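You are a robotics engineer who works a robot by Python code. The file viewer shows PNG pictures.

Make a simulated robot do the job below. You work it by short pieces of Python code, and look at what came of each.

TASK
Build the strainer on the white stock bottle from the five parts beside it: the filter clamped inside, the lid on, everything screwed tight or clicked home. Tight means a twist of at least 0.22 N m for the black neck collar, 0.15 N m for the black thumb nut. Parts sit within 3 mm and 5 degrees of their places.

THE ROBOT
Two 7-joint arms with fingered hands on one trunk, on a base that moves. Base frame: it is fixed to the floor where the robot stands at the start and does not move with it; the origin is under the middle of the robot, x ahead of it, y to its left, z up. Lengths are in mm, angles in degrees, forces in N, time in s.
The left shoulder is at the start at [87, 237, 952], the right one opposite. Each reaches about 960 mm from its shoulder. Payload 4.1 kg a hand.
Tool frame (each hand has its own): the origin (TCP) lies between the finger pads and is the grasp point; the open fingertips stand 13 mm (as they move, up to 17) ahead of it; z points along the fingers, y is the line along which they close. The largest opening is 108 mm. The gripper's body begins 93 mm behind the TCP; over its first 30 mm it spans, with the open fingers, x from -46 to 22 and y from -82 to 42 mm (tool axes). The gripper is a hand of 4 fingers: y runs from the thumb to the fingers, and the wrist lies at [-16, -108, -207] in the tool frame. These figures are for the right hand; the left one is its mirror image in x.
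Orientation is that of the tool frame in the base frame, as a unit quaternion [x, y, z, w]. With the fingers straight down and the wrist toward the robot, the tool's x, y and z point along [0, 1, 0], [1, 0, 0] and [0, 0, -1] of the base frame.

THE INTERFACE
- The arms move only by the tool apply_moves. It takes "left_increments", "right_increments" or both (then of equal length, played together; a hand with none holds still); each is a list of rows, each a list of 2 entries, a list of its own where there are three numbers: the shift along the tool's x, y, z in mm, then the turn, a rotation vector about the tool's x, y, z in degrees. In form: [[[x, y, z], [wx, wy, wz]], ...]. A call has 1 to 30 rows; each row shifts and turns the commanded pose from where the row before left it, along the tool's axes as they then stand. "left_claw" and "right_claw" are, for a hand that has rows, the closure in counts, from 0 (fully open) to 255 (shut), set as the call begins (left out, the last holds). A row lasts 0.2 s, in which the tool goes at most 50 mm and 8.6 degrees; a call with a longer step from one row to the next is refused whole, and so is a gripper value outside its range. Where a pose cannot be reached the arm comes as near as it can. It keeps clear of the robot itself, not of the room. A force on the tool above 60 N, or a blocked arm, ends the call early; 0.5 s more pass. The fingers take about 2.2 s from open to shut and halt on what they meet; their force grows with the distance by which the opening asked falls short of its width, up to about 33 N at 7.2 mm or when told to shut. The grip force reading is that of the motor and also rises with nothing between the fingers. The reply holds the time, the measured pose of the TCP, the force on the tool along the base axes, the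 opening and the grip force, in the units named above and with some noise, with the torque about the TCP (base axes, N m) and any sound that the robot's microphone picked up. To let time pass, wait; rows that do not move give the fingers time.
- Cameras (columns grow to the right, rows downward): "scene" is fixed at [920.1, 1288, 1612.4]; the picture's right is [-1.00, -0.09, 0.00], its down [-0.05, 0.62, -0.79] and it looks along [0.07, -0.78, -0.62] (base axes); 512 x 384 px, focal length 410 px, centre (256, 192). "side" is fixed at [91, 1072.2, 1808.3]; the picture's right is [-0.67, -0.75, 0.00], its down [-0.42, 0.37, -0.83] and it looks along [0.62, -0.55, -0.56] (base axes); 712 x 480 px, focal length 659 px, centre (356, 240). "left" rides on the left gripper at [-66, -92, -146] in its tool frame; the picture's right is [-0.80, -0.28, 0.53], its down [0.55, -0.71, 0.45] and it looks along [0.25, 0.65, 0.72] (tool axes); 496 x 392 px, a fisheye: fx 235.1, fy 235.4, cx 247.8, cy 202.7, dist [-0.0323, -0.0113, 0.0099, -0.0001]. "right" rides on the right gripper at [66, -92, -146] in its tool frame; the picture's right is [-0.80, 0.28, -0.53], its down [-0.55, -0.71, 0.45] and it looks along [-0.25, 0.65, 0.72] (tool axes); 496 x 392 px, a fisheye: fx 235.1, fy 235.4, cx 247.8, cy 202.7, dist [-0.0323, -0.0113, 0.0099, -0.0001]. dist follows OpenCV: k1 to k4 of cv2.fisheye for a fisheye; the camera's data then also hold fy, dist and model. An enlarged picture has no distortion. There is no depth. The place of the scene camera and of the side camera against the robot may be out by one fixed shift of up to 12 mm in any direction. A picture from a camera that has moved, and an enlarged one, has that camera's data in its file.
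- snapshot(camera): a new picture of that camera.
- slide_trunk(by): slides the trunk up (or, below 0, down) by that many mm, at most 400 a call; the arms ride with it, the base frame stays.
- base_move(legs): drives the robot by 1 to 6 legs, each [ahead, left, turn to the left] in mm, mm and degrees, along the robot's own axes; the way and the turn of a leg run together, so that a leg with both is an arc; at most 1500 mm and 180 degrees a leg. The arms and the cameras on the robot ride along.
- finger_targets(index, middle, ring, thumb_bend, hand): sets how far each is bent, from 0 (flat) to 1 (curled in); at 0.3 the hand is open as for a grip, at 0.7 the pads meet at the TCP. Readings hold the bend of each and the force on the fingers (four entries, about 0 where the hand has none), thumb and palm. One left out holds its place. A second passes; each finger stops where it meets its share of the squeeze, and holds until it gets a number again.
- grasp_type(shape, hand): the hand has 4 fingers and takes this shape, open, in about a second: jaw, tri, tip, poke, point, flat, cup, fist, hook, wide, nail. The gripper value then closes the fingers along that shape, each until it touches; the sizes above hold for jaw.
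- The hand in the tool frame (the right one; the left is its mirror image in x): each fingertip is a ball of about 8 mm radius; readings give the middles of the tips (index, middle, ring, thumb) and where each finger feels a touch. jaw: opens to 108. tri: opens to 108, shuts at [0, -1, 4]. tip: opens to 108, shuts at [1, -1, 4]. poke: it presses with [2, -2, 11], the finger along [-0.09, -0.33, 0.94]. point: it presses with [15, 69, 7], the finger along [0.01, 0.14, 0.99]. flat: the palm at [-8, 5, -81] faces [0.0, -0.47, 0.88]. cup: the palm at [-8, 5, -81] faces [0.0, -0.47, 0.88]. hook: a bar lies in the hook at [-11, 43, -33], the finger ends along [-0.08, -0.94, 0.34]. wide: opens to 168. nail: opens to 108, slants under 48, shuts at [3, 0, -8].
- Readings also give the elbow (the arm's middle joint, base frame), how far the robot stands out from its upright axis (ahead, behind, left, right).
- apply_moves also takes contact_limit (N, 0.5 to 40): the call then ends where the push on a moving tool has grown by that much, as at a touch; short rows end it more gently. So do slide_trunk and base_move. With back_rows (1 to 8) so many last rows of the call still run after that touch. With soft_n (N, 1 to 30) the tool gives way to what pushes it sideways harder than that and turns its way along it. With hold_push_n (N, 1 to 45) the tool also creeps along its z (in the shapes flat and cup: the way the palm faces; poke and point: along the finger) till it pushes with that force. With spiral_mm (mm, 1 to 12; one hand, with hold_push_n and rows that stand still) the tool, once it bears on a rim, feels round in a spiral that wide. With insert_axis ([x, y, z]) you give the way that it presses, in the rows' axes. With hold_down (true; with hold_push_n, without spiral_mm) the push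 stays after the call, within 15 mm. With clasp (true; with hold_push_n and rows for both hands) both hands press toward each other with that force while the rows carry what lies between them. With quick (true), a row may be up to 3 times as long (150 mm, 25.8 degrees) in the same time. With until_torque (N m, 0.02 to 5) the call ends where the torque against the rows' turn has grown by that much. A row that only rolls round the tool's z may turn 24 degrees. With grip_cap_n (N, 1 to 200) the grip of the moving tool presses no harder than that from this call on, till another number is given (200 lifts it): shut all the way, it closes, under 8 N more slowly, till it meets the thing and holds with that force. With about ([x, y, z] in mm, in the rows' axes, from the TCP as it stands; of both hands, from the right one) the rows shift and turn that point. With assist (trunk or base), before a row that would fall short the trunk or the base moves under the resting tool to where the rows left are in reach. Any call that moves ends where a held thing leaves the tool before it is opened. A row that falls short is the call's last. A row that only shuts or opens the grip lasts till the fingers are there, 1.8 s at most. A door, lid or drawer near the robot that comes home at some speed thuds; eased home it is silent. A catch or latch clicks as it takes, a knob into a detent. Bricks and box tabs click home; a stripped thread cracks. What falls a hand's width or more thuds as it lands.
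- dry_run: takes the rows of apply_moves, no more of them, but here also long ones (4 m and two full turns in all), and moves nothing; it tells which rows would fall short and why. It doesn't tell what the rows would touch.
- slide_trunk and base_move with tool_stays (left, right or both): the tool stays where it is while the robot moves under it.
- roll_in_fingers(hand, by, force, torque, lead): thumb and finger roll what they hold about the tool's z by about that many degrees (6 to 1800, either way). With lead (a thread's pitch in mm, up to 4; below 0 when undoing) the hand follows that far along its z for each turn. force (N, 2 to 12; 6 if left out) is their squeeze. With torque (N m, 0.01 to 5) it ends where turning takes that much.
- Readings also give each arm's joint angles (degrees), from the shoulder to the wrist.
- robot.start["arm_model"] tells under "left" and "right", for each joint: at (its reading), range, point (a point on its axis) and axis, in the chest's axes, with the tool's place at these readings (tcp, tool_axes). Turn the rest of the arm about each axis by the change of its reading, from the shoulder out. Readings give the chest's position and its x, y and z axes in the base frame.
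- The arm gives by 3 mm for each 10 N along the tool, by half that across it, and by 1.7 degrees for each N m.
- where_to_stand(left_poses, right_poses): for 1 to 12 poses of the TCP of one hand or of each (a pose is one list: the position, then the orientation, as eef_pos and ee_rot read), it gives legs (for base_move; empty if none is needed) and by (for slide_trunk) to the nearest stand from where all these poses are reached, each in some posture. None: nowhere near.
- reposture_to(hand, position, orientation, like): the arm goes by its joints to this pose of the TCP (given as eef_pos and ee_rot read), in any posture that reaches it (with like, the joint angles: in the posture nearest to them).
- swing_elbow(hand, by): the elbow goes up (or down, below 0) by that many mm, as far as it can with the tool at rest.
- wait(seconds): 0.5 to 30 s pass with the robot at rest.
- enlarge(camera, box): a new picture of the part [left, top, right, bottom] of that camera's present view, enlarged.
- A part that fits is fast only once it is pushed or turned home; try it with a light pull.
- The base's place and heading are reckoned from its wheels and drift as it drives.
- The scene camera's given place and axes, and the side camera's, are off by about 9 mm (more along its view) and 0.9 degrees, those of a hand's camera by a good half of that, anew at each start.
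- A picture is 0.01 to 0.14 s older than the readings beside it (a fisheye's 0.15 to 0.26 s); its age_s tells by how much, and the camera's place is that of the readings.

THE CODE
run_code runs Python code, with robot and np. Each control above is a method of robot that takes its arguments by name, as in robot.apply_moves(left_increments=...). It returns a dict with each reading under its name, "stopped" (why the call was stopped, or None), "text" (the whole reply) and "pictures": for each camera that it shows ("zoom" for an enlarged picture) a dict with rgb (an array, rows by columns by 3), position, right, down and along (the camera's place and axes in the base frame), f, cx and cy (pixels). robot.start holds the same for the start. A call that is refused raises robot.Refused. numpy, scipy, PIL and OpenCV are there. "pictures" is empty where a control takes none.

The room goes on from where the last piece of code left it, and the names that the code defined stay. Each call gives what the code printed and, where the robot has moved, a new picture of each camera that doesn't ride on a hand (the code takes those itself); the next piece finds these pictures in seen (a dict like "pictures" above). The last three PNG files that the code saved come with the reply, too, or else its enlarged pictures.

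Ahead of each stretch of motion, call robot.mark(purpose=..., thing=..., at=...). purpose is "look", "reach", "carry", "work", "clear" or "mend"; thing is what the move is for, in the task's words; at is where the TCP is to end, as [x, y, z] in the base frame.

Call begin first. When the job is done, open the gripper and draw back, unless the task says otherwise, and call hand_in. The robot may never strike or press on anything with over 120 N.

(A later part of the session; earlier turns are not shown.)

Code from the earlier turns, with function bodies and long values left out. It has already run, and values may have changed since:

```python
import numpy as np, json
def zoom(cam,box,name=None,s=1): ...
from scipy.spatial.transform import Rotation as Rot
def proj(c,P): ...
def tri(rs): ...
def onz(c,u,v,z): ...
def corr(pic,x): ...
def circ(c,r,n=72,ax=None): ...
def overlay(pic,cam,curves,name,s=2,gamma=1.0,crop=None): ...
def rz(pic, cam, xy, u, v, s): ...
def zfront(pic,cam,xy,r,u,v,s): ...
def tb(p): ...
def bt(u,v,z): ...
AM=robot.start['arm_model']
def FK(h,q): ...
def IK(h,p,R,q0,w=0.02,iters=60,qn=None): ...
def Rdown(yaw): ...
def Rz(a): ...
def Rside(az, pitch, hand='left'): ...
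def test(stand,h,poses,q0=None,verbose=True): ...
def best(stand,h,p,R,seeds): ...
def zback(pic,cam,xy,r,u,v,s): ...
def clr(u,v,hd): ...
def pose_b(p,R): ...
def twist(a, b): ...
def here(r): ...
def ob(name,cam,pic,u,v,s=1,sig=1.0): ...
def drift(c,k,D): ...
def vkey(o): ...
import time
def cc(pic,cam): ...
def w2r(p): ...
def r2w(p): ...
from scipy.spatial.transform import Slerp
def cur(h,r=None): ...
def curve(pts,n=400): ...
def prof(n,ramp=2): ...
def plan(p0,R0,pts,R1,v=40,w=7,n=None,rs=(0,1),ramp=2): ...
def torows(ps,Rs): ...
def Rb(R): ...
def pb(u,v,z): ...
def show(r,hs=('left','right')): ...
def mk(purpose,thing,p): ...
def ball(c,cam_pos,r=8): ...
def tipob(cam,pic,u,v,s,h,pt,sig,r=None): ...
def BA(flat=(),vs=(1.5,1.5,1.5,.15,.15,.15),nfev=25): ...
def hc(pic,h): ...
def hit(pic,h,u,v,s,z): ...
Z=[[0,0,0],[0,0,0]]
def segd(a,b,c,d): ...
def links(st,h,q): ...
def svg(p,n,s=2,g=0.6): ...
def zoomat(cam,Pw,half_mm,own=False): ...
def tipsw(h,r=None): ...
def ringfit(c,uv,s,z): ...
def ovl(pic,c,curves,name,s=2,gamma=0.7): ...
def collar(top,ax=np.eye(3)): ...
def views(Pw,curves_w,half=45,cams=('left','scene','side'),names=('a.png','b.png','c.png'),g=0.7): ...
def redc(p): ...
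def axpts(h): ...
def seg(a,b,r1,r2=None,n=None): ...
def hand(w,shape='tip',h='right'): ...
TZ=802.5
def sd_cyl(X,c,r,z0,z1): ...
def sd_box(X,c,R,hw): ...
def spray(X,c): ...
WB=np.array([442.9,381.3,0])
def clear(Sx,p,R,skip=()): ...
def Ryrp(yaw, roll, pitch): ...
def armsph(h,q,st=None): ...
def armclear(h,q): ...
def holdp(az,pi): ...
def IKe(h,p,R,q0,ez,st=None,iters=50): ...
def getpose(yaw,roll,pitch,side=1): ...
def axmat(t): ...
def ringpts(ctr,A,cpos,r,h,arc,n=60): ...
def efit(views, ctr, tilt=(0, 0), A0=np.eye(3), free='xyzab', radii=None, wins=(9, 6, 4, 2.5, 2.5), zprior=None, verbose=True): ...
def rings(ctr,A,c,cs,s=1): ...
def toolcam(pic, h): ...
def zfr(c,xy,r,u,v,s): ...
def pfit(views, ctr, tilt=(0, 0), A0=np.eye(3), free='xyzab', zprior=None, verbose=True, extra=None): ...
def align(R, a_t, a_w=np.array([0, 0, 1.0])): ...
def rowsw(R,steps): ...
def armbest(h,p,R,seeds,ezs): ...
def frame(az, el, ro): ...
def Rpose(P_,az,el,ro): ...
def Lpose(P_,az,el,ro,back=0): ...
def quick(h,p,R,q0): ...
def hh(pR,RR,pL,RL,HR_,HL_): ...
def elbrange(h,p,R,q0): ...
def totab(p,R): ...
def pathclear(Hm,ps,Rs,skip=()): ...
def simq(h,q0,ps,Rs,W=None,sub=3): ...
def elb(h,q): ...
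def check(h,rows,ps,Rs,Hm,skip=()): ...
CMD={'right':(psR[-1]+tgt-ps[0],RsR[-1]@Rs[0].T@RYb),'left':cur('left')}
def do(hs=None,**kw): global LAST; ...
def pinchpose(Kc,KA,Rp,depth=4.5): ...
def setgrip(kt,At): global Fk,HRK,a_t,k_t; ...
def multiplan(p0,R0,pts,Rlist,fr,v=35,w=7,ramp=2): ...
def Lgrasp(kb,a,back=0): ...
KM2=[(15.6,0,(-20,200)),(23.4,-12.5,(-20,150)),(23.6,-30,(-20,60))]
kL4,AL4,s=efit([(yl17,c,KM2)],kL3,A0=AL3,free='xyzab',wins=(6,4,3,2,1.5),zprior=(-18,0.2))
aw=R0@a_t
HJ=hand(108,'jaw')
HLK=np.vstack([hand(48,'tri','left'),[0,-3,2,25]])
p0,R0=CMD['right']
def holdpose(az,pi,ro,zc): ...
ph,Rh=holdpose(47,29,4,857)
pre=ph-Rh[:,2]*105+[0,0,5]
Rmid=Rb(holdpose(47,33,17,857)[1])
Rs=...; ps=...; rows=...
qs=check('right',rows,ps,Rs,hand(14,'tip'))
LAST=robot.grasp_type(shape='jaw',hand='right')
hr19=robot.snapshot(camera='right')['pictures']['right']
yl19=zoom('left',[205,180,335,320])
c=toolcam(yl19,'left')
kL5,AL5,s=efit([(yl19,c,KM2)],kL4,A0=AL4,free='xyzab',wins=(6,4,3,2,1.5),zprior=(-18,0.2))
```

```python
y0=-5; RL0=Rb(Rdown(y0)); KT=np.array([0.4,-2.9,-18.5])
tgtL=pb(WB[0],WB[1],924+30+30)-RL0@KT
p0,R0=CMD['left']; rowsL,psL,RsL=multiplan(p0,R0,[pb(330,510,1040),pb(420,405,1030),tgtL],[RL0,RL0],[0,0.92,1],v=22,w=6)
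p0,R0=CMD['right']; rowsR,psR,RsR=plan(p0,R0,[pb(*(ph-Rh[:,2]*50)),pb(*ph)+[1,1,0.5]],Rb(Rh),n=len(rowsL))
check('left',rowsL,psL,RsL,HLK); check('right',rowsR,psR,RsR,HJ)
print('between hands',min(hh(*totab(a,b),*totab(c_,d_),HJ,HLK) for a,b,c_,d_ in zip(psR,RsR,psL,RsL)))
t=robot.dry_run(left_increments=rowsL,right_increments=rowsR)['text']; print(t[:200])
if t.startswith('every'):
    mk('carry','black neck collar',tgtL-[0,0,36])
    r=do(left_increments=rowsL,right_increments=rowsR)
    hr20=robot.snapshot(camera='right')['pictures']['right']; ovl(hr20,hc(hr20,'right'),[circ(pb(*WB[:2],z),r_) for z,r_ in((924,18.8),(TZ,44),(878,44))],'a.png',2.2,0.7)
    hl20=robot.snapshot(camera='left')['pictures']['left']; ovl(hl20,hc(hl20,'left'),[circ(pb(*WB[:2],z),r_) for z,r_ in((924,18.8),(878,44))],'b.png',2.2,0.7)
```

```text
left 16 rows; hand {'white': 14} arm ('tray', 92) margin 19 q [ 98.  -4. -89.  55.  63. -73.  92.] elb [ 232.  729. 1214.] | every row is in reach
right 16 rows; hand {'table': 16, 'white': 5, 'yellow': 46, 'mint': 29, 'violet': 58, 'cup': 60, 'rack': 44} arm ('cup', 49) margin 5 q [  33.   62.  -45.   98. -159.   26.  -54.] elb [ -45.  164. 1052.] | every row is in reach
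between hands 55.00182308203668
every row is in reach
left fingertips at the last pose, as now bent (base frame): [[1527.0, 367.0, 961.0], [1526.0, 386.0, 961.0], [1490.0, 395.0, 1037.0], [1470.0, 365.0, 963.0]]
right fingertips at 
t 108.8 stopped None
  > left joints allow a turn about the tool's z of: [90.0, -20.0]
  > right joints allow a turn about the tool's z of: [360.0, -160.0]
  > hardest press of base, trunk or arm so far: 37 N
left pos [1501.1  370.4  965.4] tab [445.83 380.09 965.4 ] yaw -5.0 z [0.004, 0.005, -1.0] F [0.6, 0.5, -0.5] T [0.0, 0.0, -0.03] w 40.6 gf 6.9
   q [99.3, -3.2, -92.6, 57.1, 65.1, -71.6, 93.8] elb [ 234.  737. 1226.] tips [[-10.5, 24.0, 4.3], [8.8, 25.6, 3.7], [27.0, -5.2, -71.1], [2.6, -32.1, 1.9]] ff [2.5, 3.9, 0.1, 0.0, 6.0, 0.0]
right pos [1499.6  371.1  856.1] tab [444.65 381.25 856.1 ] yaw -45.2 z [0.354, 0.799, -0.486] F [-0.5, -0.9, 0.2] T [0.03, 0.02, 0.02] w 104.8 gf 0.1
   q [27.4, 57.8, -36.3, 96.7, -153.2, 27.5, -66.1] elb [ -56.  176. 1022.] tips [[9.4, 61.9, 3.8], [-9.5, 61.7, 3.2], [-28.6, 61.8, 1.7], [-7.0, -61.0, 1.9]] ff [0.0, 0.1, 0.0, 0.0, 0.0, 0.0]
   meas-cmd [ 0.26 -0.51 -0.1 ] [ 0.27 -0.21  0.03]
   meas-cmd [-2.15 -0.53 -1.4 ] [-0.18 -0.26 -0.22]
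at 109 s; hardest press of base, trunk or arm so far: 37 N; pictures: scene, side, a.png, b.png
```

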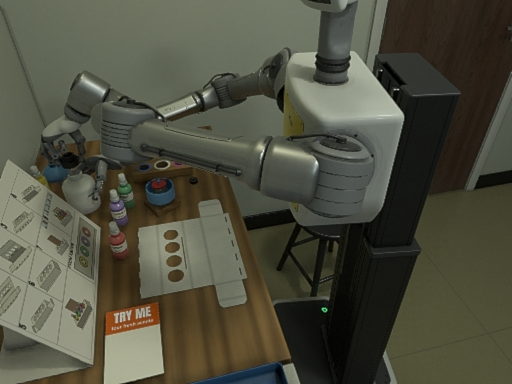

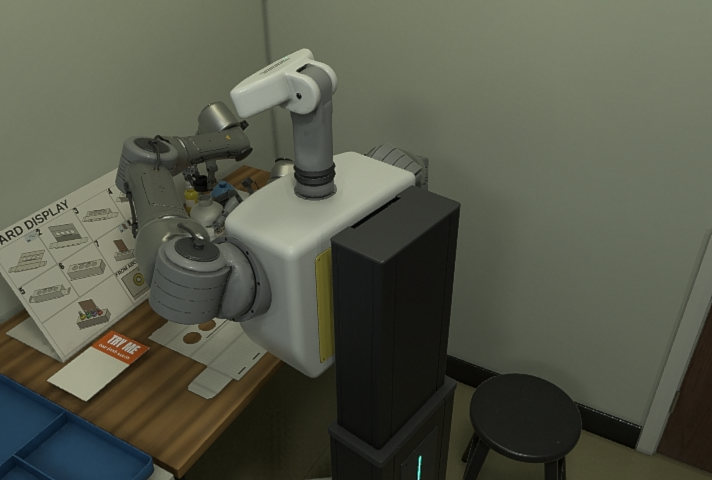

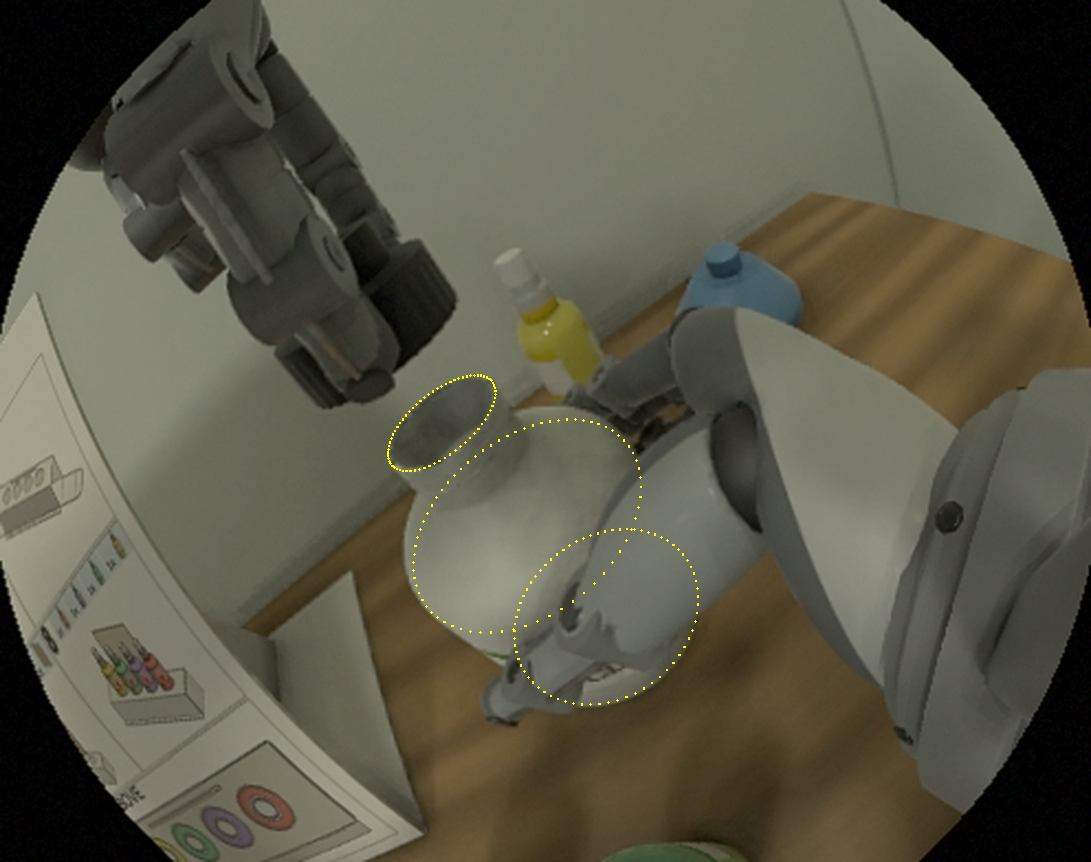

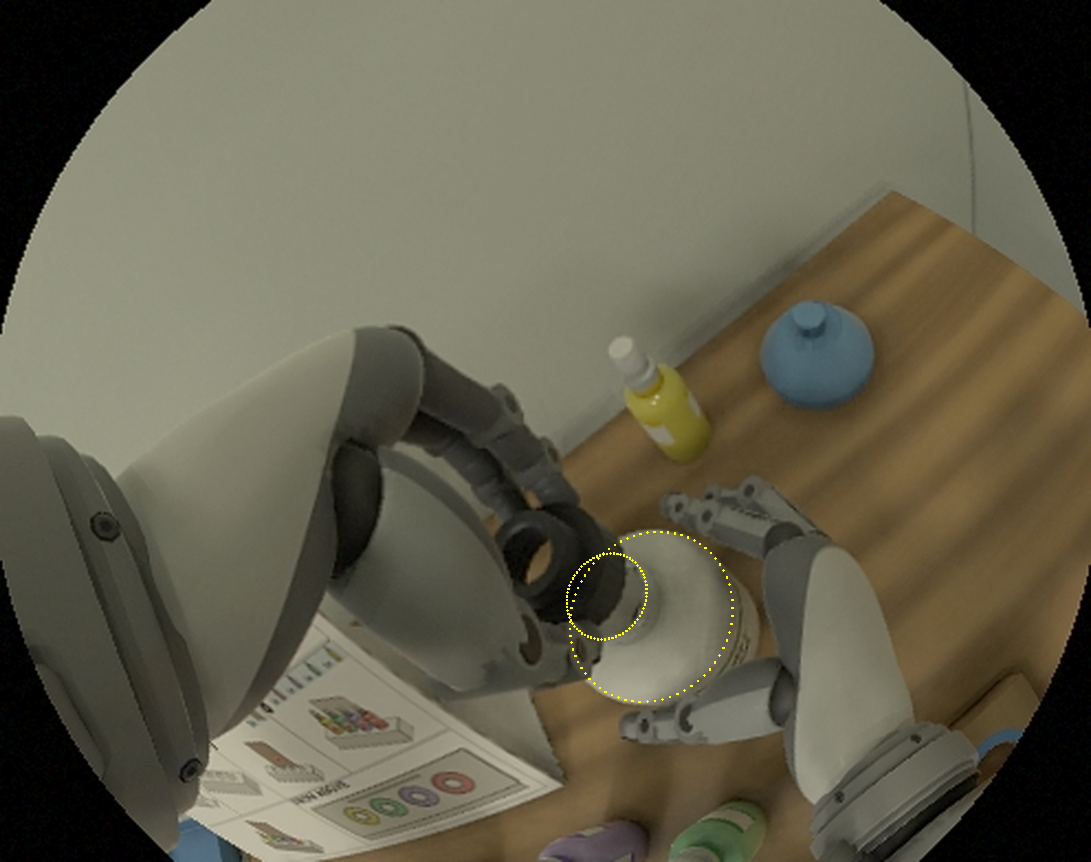

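```python
mk('work','white stock bottle',LAST['right_eef_pos'])
r=do(['left','right'],right_increments=[Z]*6,right_claw=255,grip_cap_n=12)
NK=[(18.8,0,(0,360)),(17.0,0,(0,360))]
Nw=pb(WB[0],WB[1],924)
zR=zoomat('right',Nw+[0,0,18],48,own=True); cR=hc(zR,'right')
nR,AR,s=efit([(zR,cR,NK)],Nw,free='xyz',wins=(12,8,5,3,2),zprior=(924,0.1))
p,R=cur('left'); kw=p+R@KT
ovl(zR,cR,rings(nR,AR,cR,NK)+collar(kw)[2:],'a.png',2.2,0.6)
zS=zoomat('scene',r2w(Nw)+[0,0,18],55); cS=cc(zS,'scene'); ovl(zS,cS,rings(r2w(nR),AR,cS,NK)+collar(r2w(kw))[2:],'b.png',2.2,0.6)
zL=zoom('left',[205,200,335,330]); cL=hc(zL,'left'); ovl(zL,cL,rings(nR,AR,cL,NK)+collar(kw),'c.png',2.2,0.6)
```

```text
t 111.1 stopped None
  > right joints allow a turn about the tool's z of: [360.0, -160.0]
  > hardest press of base, trunk or arm so far: 37 N
left pos [1501.1  370.4  965.4] tab [445.83 380.09 965.4 ] yaw -5.0 z [0.002, 0.006, -1.0] F [1.0, -0.1, 0.2] T [0.02, 0.01, 0.04] w 40.1 gf 7.3
   q [99.3, -3.3, -92.5, 57.0, 65.1, -71.6, 93.8] elb [ 234.  737. 1226.] tips [[-10.5, 24.0, 4.3], [8.8, 25.6, 3.7], [27.0, -5.2, -71.1], [3.1, -31.9, 3.5]] ff [2.4, 4.0, 0.0, 0.1, 6.0, 0.0]
right pos [1499.7  371.   856.1] tab [444.71 381.12 856.1 ] yaw -45.1 z [0.354, 0.8, -0.484] F [-0.4, -0.2, -0.4] T [-0.03, -0.02, 0.0] w 87.7 gf 12.7
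   q [27.4, 57.8, -36.3, 96.7, -153.3, 27.4, -66.1] elb [ -56.  176. 1022.] tips [[8.8, 49.4, 5.0], [-10.2, 52.4, 4.5], [-27.7, 51.2, -0.4], [-5.5, -48.1, 3.0]] ff [5.6, 3.2, 2.2, 0.0, 10.9, 0.0]
   meas-cmd [-2.05 -0.63 -1.4 ] [-0.14 -0.43 -0.12]
fit [1501.81  368.89  924.01    0.      0.      1.  ] med 0.36
at 111 s; hardest press of base, trunk or arm so far: 37 N; pictures: scene, side, a.png, b.png, c.png
```

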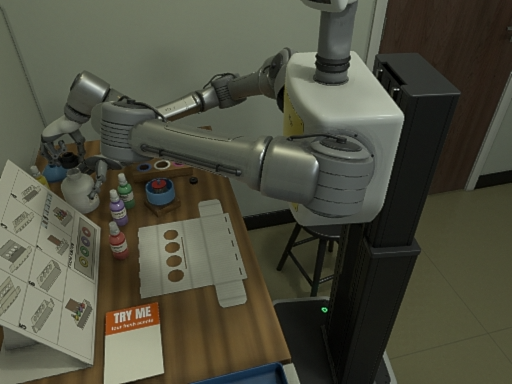

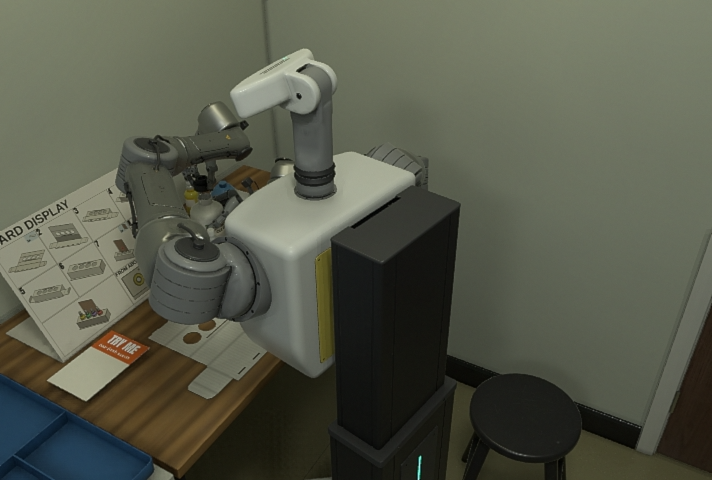

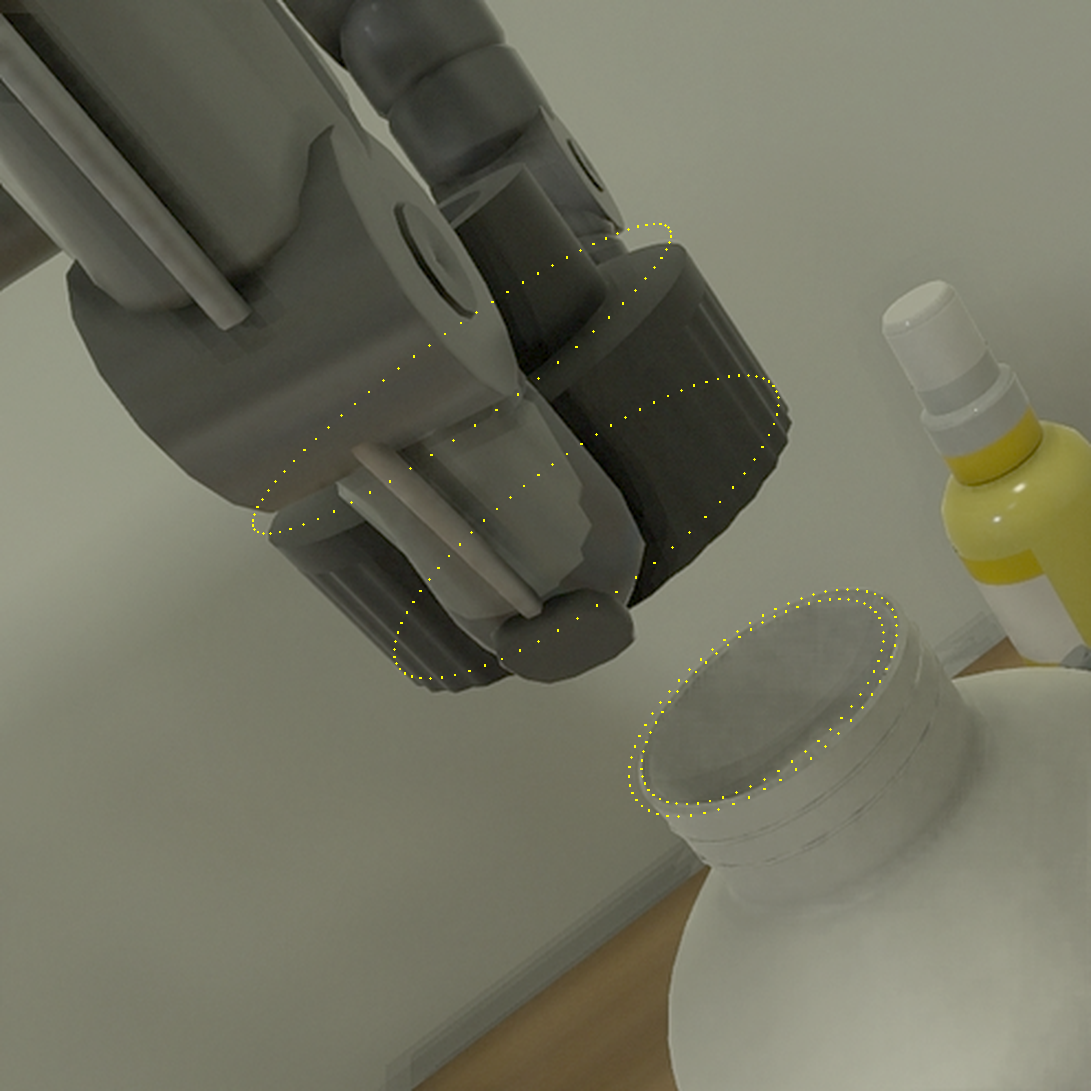

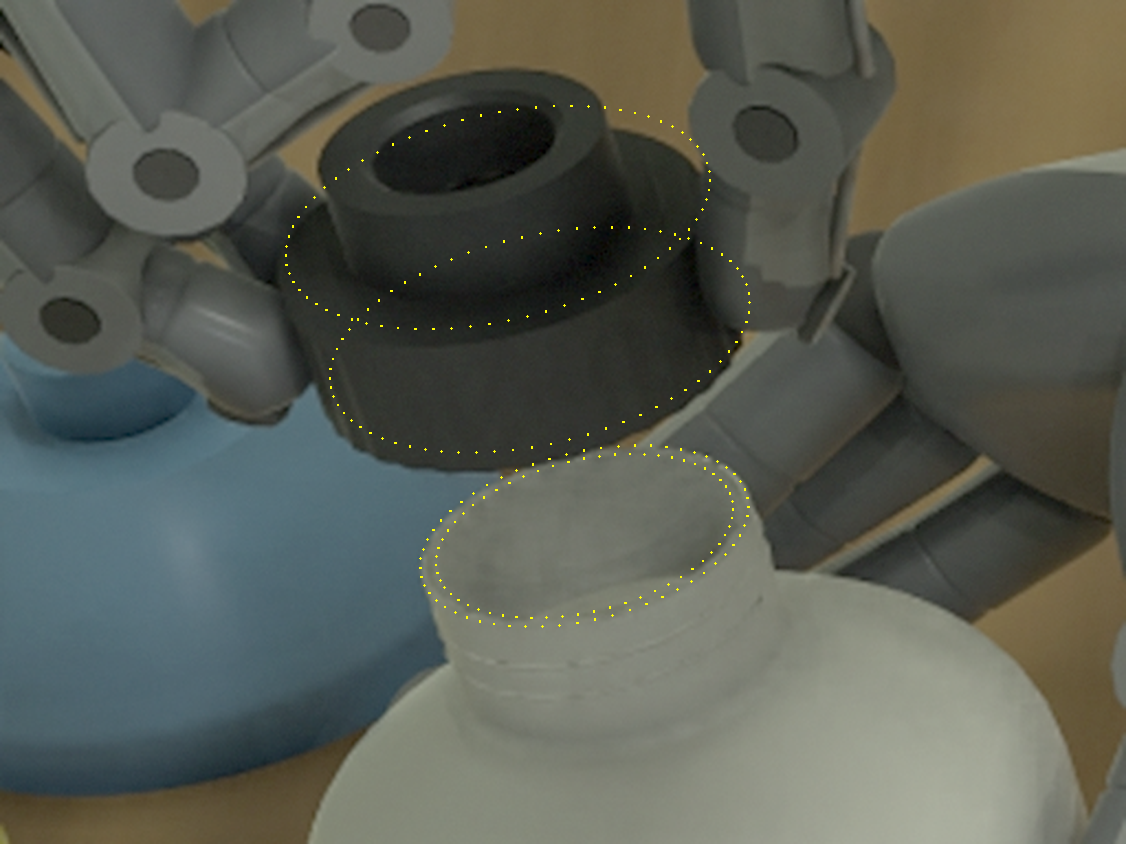

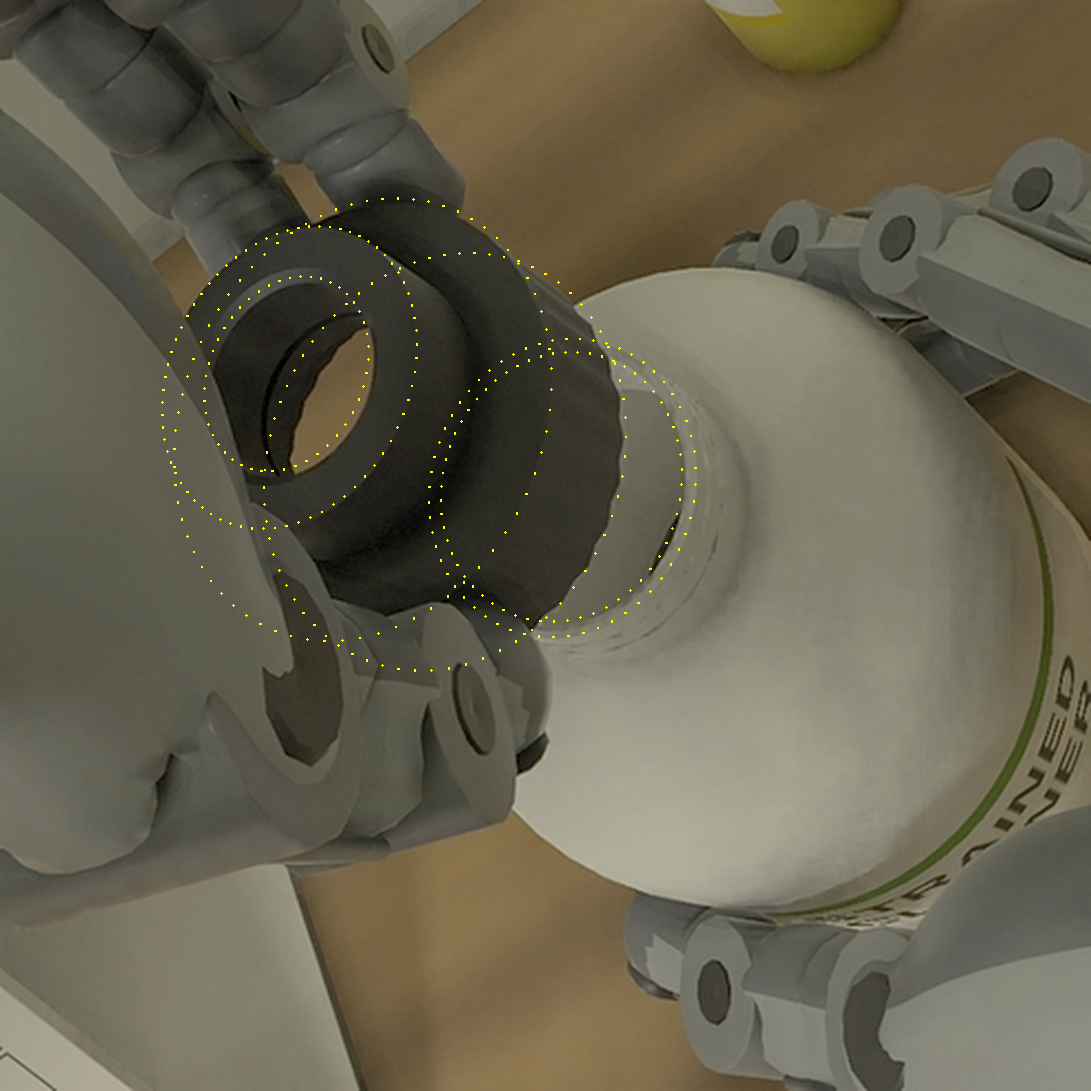

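```python
import inspect
hr=robot.snapshot(camera='right')['pictures']['right']
svg(hr,'a0.png',2,0.6)
zR=zoomat('right',np.array([1500,369,940.]),55)
zS=zoomat('scene',r2w(np.array([1500,369,940.])),70)
svg(zR,'a1.png',1,0.6); svg(zS,'a2.png',1,0.6)
print(zR['rgb'].shape, zS['rgb'].shape, zR['position'], hc(zR,'right') if False else '')
```

```text
(496, 496, 3) (384, 512, 3) [1384.2  319.9  990.6]
at 111 s; hardest press of base, trunk or arm so far: 37 N; pictures: a0.png, a1.png, a2.png
```

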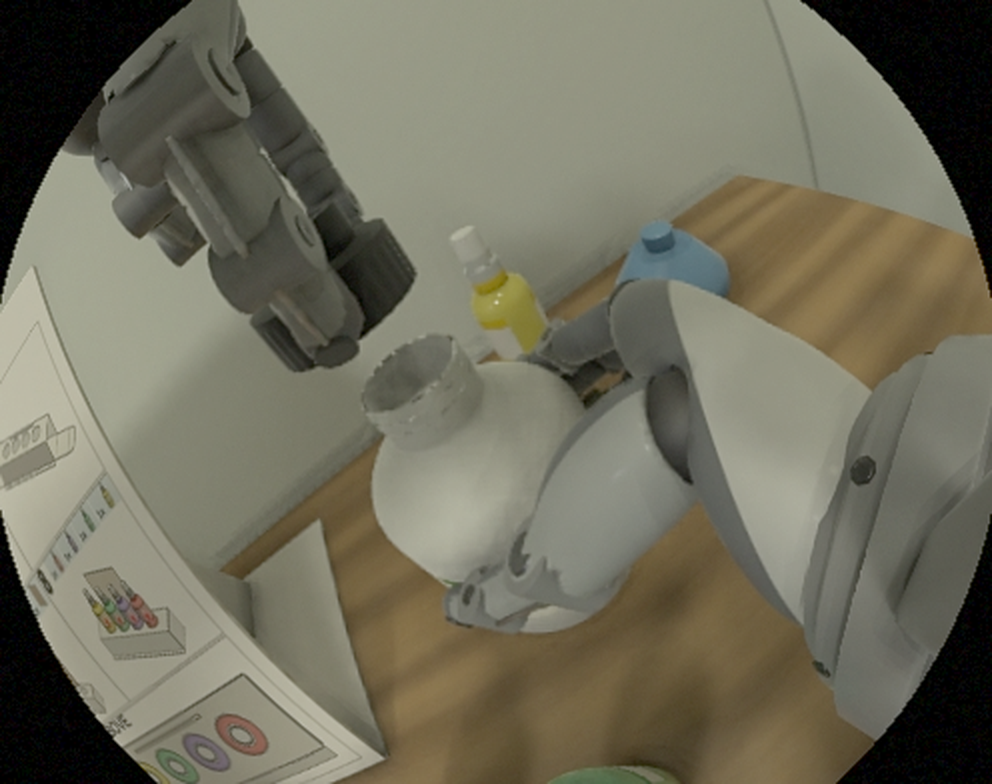

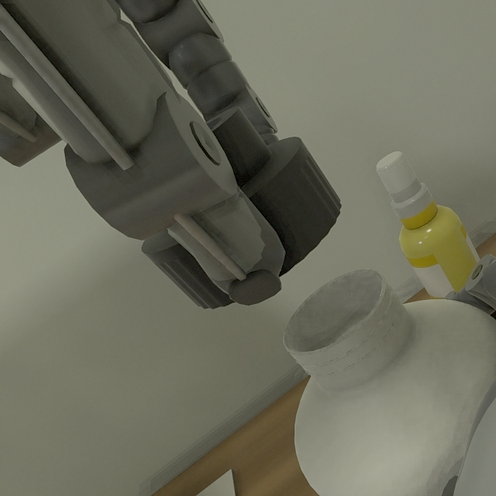

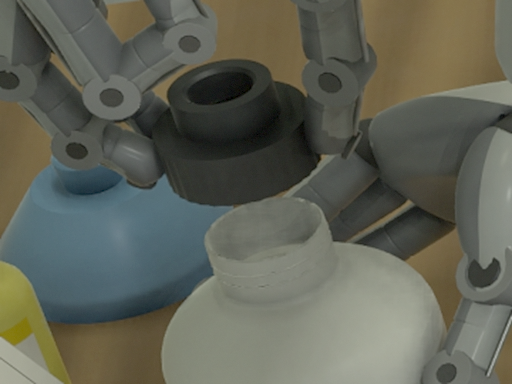

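```python
pL,RL=cur('left')
Kk=pL+RL@KT
print('collar top by arm',Kk, RL@np.array([0,0,-1.]))
zR=zoomat('right',np.array([1500,369,945.]),42); cR=hc(zR,'right')
zS=zoomat('scene',r2w(np.array([1500,369,945.])),62); cS=cc(zS,'scene')
print(type(cR), cR.keys() if isinstance(cR,dict) else cR)
ovl(zR,cR,rings(Kk,np.eye(3),cR,KM2)+rings(nR,np.eye(3),cR,NK),'a0.png',2,0.6)
ovl(zS,cS,rings(r2w(Kk),np.eye(3),cS,KM2)+rings(r2w(nR),np.eye(3),cS,NK),'a1.png',2,0.6)
print(r2w(Kk)-Kk, r2w(nR)-nR)
```

```text
collar top by arm [1498.15  369.95  983.89] [-0.   -0.01  1.  ]
<class 'dict'> dict_keys(['position', 'right', 'down', 'along', 'f', 'cx', 'cy', 'age_s', 'rgb'])
[ 2.57  0.45 -0.  ] [ 2.57  0.43 -0.  ]
at 111 s; hardest press of base, trunk or arm so far: 37 N; pictures: a0.png, a1.png
```

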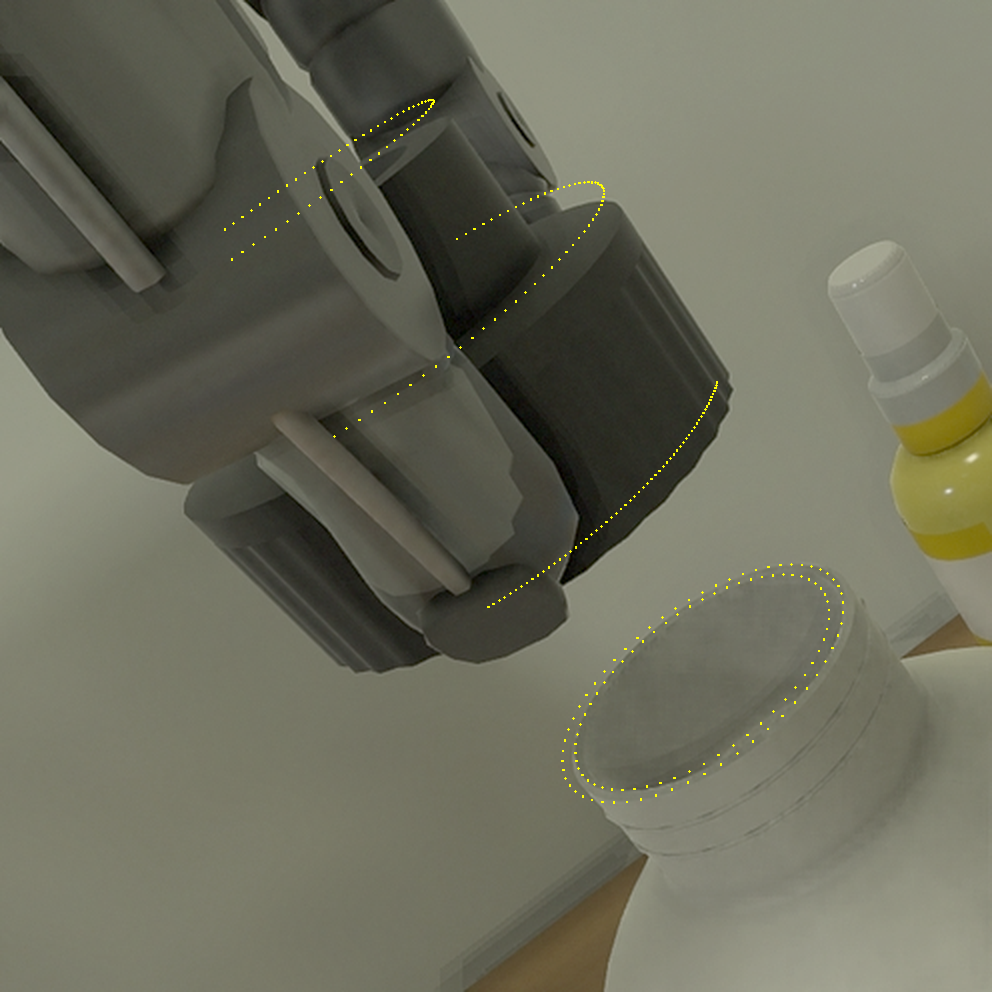

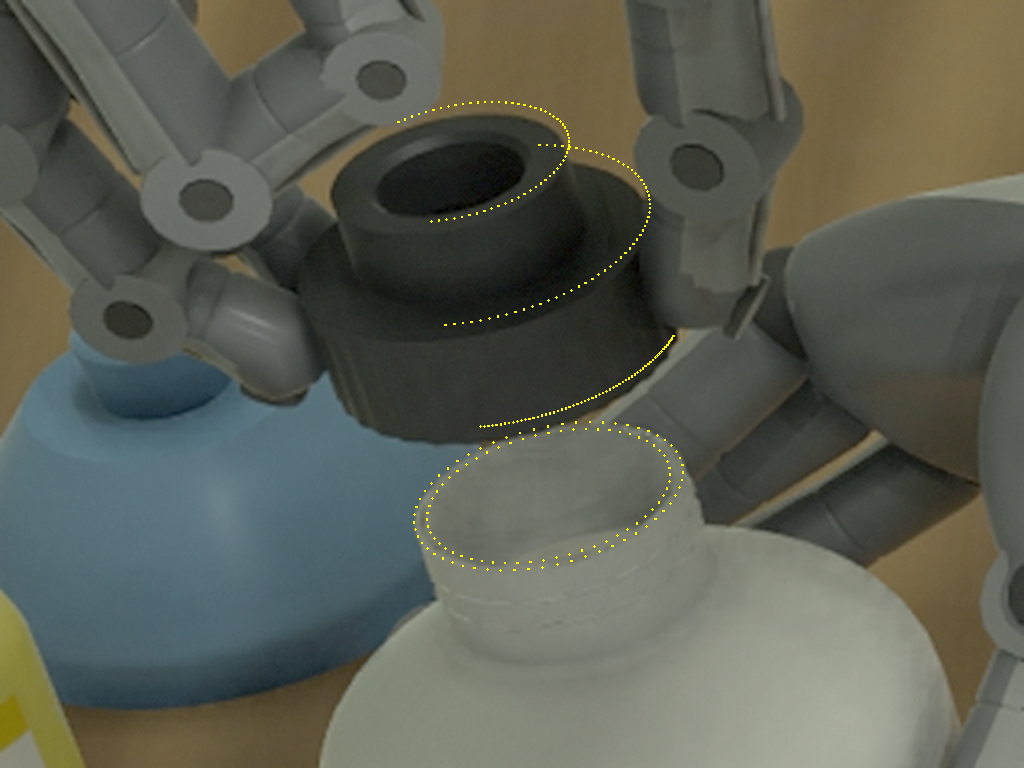

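```python
def ccr(pic,cam):
    c=dict(cc(pic,cam)); p=np.array(c['position'],float); q=w2r(p)
    for k in ['right','down','along']:
        c[k]=(w2r(p+100*np.array(c[k],float))-q)/100
    c['position']=q
    return c
cS=ccr(zS,'scene')
KR=[(15.6,0,(50,170)),(23.4,-12.5,(35,135)),(23.4,-12.5,(-120,-50)),(23.6,-30,(25,80)),(23.6,-30,(-80,-35))]
KS=[(15.6,0,(0,360)),(23.4,-12.5,(-110,140)),(23.6,-30,(-75,60))]
k1,A1=efit([(zR,cR,KR),(zS,cS,KS)],Kk+[0,0,-2.5],free='xyzab',wins=(6,4,2.5,2.5))[:2]
k2,A2=efit([(zR,cR,KR),(zS,cS,KS)],Kk+[0,0,-2.5],free='xyz',wins=(6,4,2.5,2.5))[:2]
n1,B1=efit([(zR,cR,NK),(zS,cS,NK)],nR,free='xyzab',wins=(4,2.5,2.5))[:2]
ovl(zR,cR,rings(k1,A1,cR,KR)+rings(n1,B1,cR,NK),'a0.png',2,0.6)
ovl(zS,cS,rings(k1,A1,cS,KS)+rings(n1,B1,cS,NK),'a1.png',2,0.6)
print(k1,A1[:,2],k2,n1,B1[:,2])
```

```text
fit [1499.05  370.17  981.6    -0.02   -0.46    1.  ] med 0.47
fit [1499.1   370.17  981.56    0.      0.      1.  ] med 0.48
fit [1501.94  368.79  923.77   -1.31    0.37    1.  ] med 0.33
[1499.05  370.17  981.6 ] [-0.01  0.    1.  ] [1499.1   370.17  981.56] [1501.94  368.79  923.77] [0.01 0.02 1.  ]
at 111 s; hardest press of base, trunk or arm so far: 37 N; pictures: a0.png, a1.png
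```

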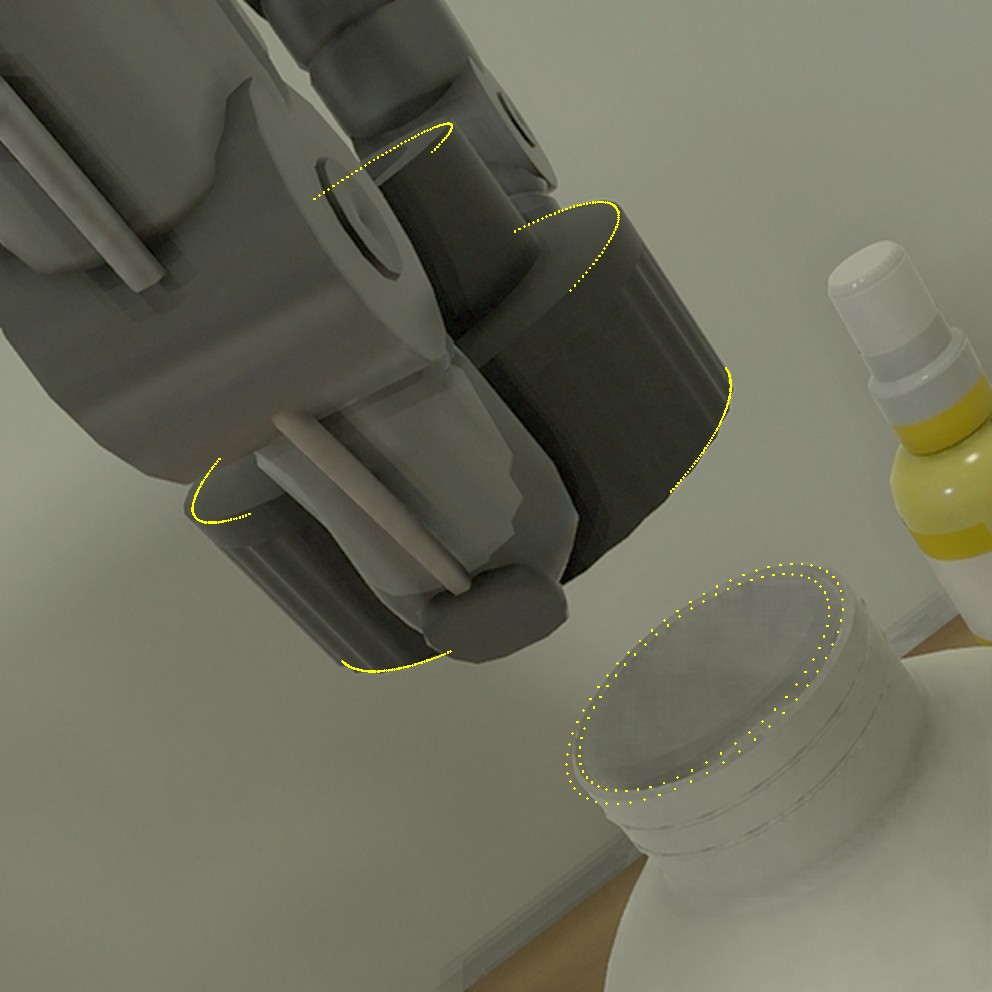

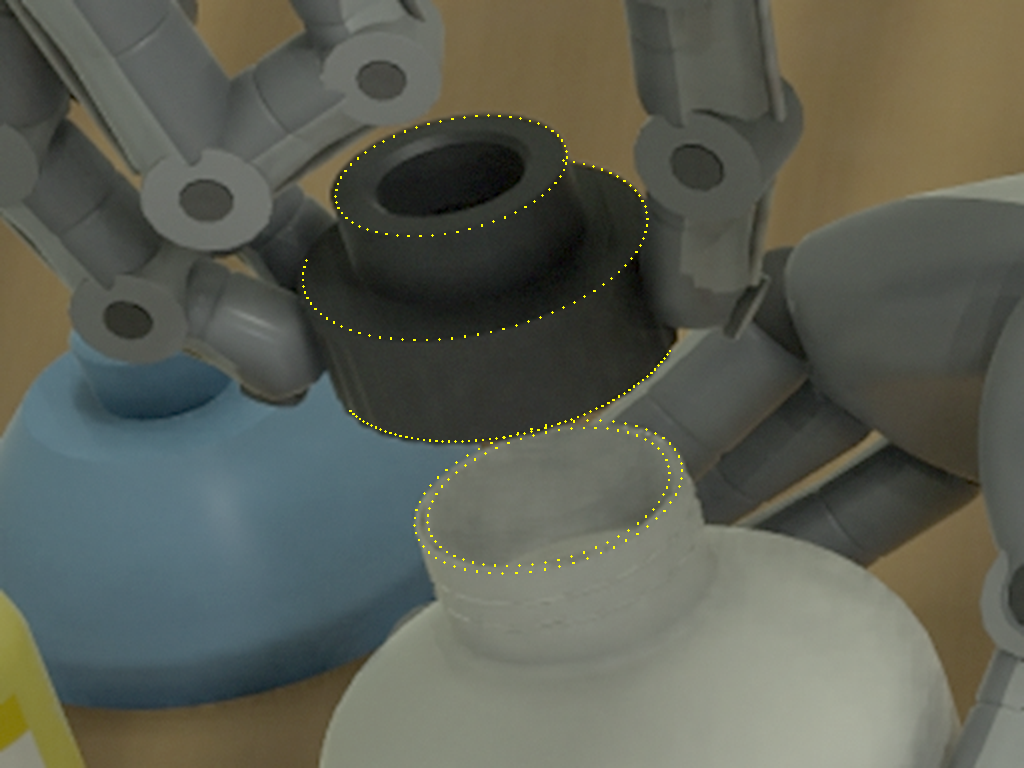

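```python
p0,R0=CMD['left']
tgt=p0+np.array([2.8,-1.4,-23.5])
mk('carry','black neck collar',p0+np.array([2.8,-1.4,-35]))
rows=rowsw(R0,[[0.9,-0.45,-4],[1.1,-0.55,-8],[0.6,-0.3,-7.5],[0.2,-0.1,-4]])
print(rows)
do(left_increments=rows)
def meas(kguess,nguess,KR=KR,KS=KS,NR=NK,NS=NK,half=36):
    global zR,zS,cR,cS
    m=(kguess+nguess)/2-[0,0,5]
    zR=zoomat('right',m,half); cR=hc(zR,'right')
    zS=zoomat('scene',r2w(m),52); cS=ccr(zS,'scene')
    k1,A1=efit([(zR,cR,KR),(zS,cS,KS)],kguess,free='xyzab',wins=(6,4,2.5,2.5))[:2]
    ovl(zR,cR,rings(k1,A1,cR,KR)+rings(nguess,np.eye(3),cR,NR),'a0.png',2,0.6)
    ovl(zS,cS,rings(k1,A1,cS,KS)+rings(nguess,np.eye(3),cS,NS),'a1.png',2,0.6)
    return k1,A1
k3,A3=meas(k2+[2.8,-1.4,-23.5],n1)
```

```text
[[[-0.6612075179513159, 0.7584883771058439, 3.999999999999998], [0, 0, 0]], [[-0.8081425219404972, 0.9270413497960307, 7.999999999999996], [0, 0, 0]], [[-0.4408050119675436, 0.5056589180705612, 7.499999999999996], [0, 0, 0]], [[-0.1469350039891811, 0.16855297269018663, 3.999999999999998], [0, 0, 0]]]
t 112.5 stopped None
  > left joints allow a turn about the tool's z of: [80.0, -10.0]
  > hardest press of base, trunk or arm so far: 37 N
left pos [1503.8  369.6  942.6] tab [448.1  378.43 942.6 ] yaw -5.0 z [0.002, 0.006, -1.0] F [0.1, -0.7, -1.2] T [0.01, 0.0, 0.02] w 39.8 gf 7.2
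   q [97.2, -5.1, -93.6, 54.4, 63.8, -70.1, 93.7] elb [ 230.  728. 1207.] tips [[-10.5, 24.0, 4.3], [9.8, 26.4, 4.1], [27.0, -5.2, -71.1], [3.1, -31.9, 3.5]] ff [2.4, 3.0, 0.0, 0.0, 5.9, 0.1]
   meas-cmd [0.16 0.09 0.6 ] [ 0.34 -0.12  0.03]
fit [1501.43  368.93  958.07   -0.34   -0.85    1.  ] med 0.41
at 113 s; hardest press of base, trunk or arm so far: 37 N; pictures: scene, side, a0.png, a1.png
```

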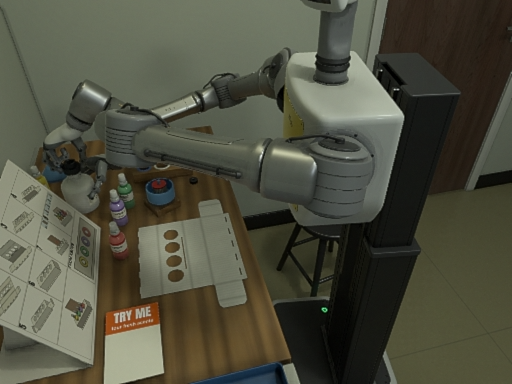

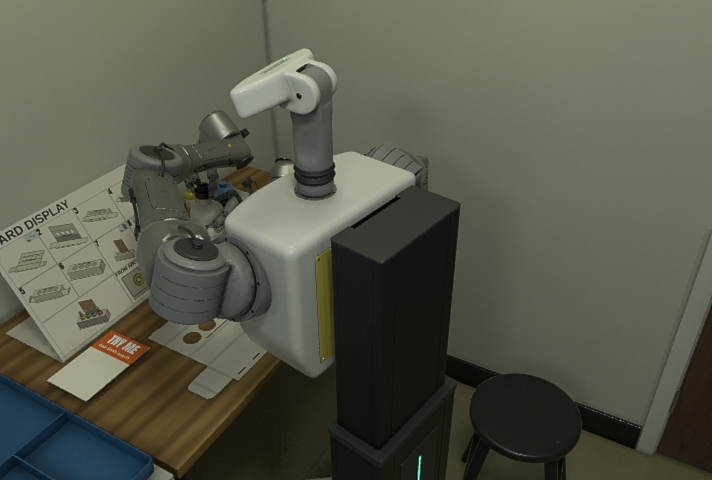

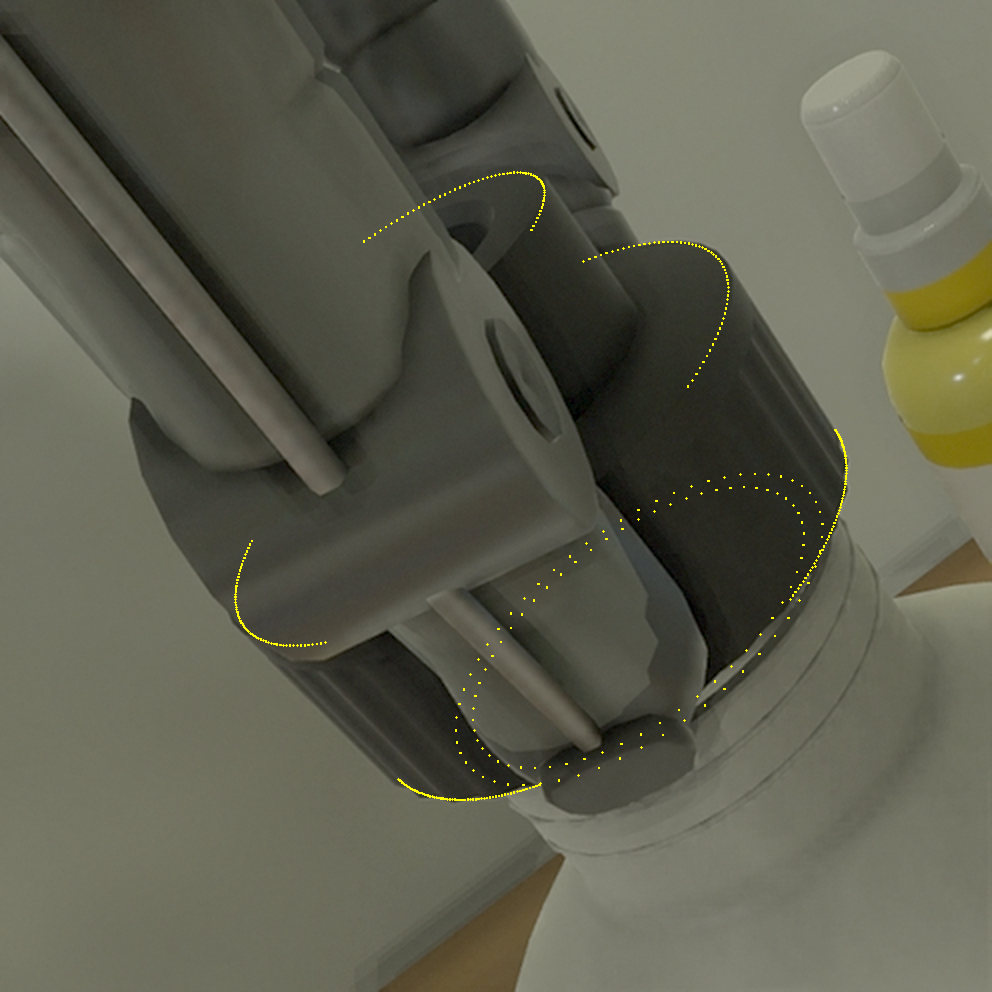

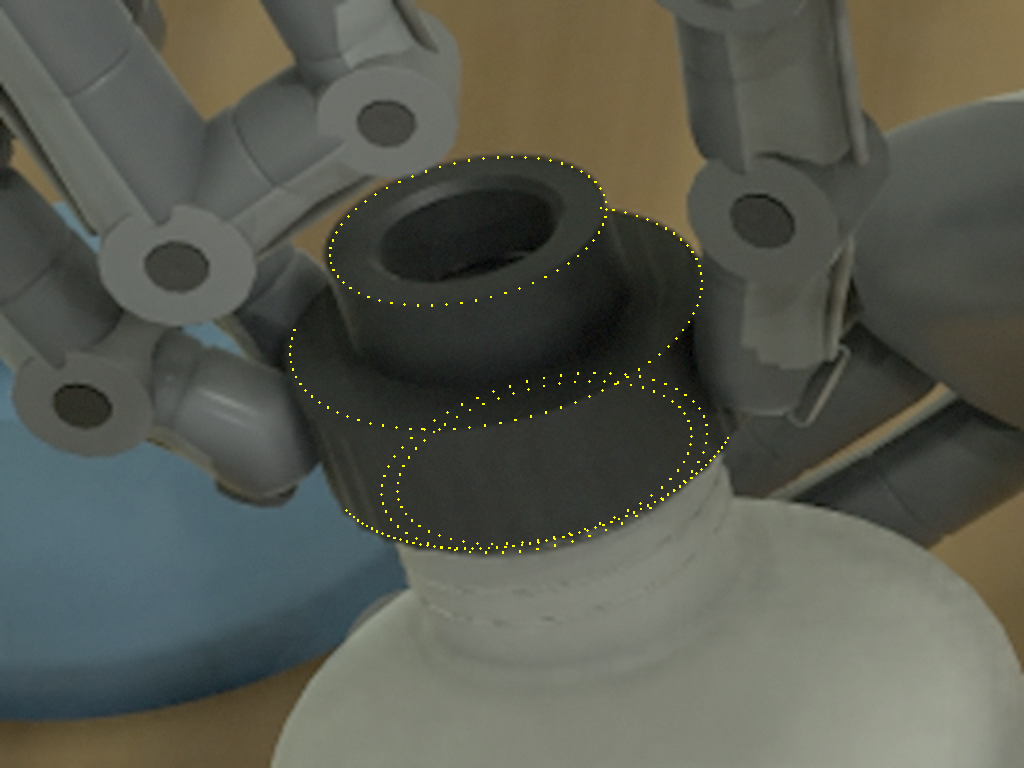

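```python
p0,R0=CMD['left']
do(left_increments=[[[0,0,2.0],[0,0,0]]]*9, contact_limit=3)
print(LAST['text'][:600])
pL,RL=cur('left')
k4,A4=meas(k3+[0,0,pL[2]-942.3],n1)
```

```text
t 114.7 stopped stopped in row 9 (left hand): the force on the tool changed by as much as was asked; the commanded pose now lies on the row's line, as far along as the tool got
  > left joints allow a turn about the tool's z of: [80.0, -10.0]
  > hardest press of base, trunk or arm so far: 37 N
  > stopped in row 9 (left hand): the force on the tool changed by as much as was asked; the commanded pose now lies on the row's line, as far along as the tool got
left pos [1503.8  369.9  930.8] tab [448.2  378.71 930.8 ] yaw -5.0 z [0.002, 0.006, -1.0] F [0.5, -0.5, 0.6] T [-0.01, 0.0, 0.01] w 40.7 gf 7.4
   q [96.1, -5.7, -93.9, 53.6, 62.9, -69.6, 93.9] elb [ 229.  726. 1196.] tips [[-10.5, 24.0, 4.3], [8.9, 25.9, 3.5], [27.0, -5.2, -71.1], [3.1, -31.9, 3.5]] ff [2.9, 4.5, 0.1, 0.0, 6.2, 0.1]
   meas-cmd [0. 0. 0.] [0. 0. 0.]
t: 114.7
left_eef_pos: [1503.8, 369.9, 930.8]
left_ee_rot: [0.612, 0.791, 0.003, -0.001]
left_contact_force: [0.5, -0.5, 0.6]
left_ft_torque: [-0.01, 0.0, 0.01]
left_width: 40.7
left_finger_force: 7.4
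left_shape: tri
left_bend: [0.58, 0.56, 1.0, 0.54]
left_finger forces: [2.9, 4.5, 0.1, 0.0, 6.2, 0.1]
left_fingertips: [[-10.5, 24.0, 4.3], [8.9, 25.9, 3.5], [27.0, -5.2, -71.1], [3.1, -31.9, 3.5]]
left_touch: [[-6.7, 18.8, 3.9], [6.6, 20.3, 4.3], -, [3.1, -24.9, 2.7]]
left_joint angles: [96.1, -5.7, -93.9, 53.6, 62.9, -69.6, 93.9]
left_elbow: [1180.7, 624.0, 1195.9]
right_eef_pos: [1499.7, 371.1
fit [1501.98  368.59  946.66   -0.42    0.11    1.  ] med 0.42
at 115 s; hardest press of base, trunk or arm so far: 37 N; pictures: scene, side, a0.png, a1.png
```

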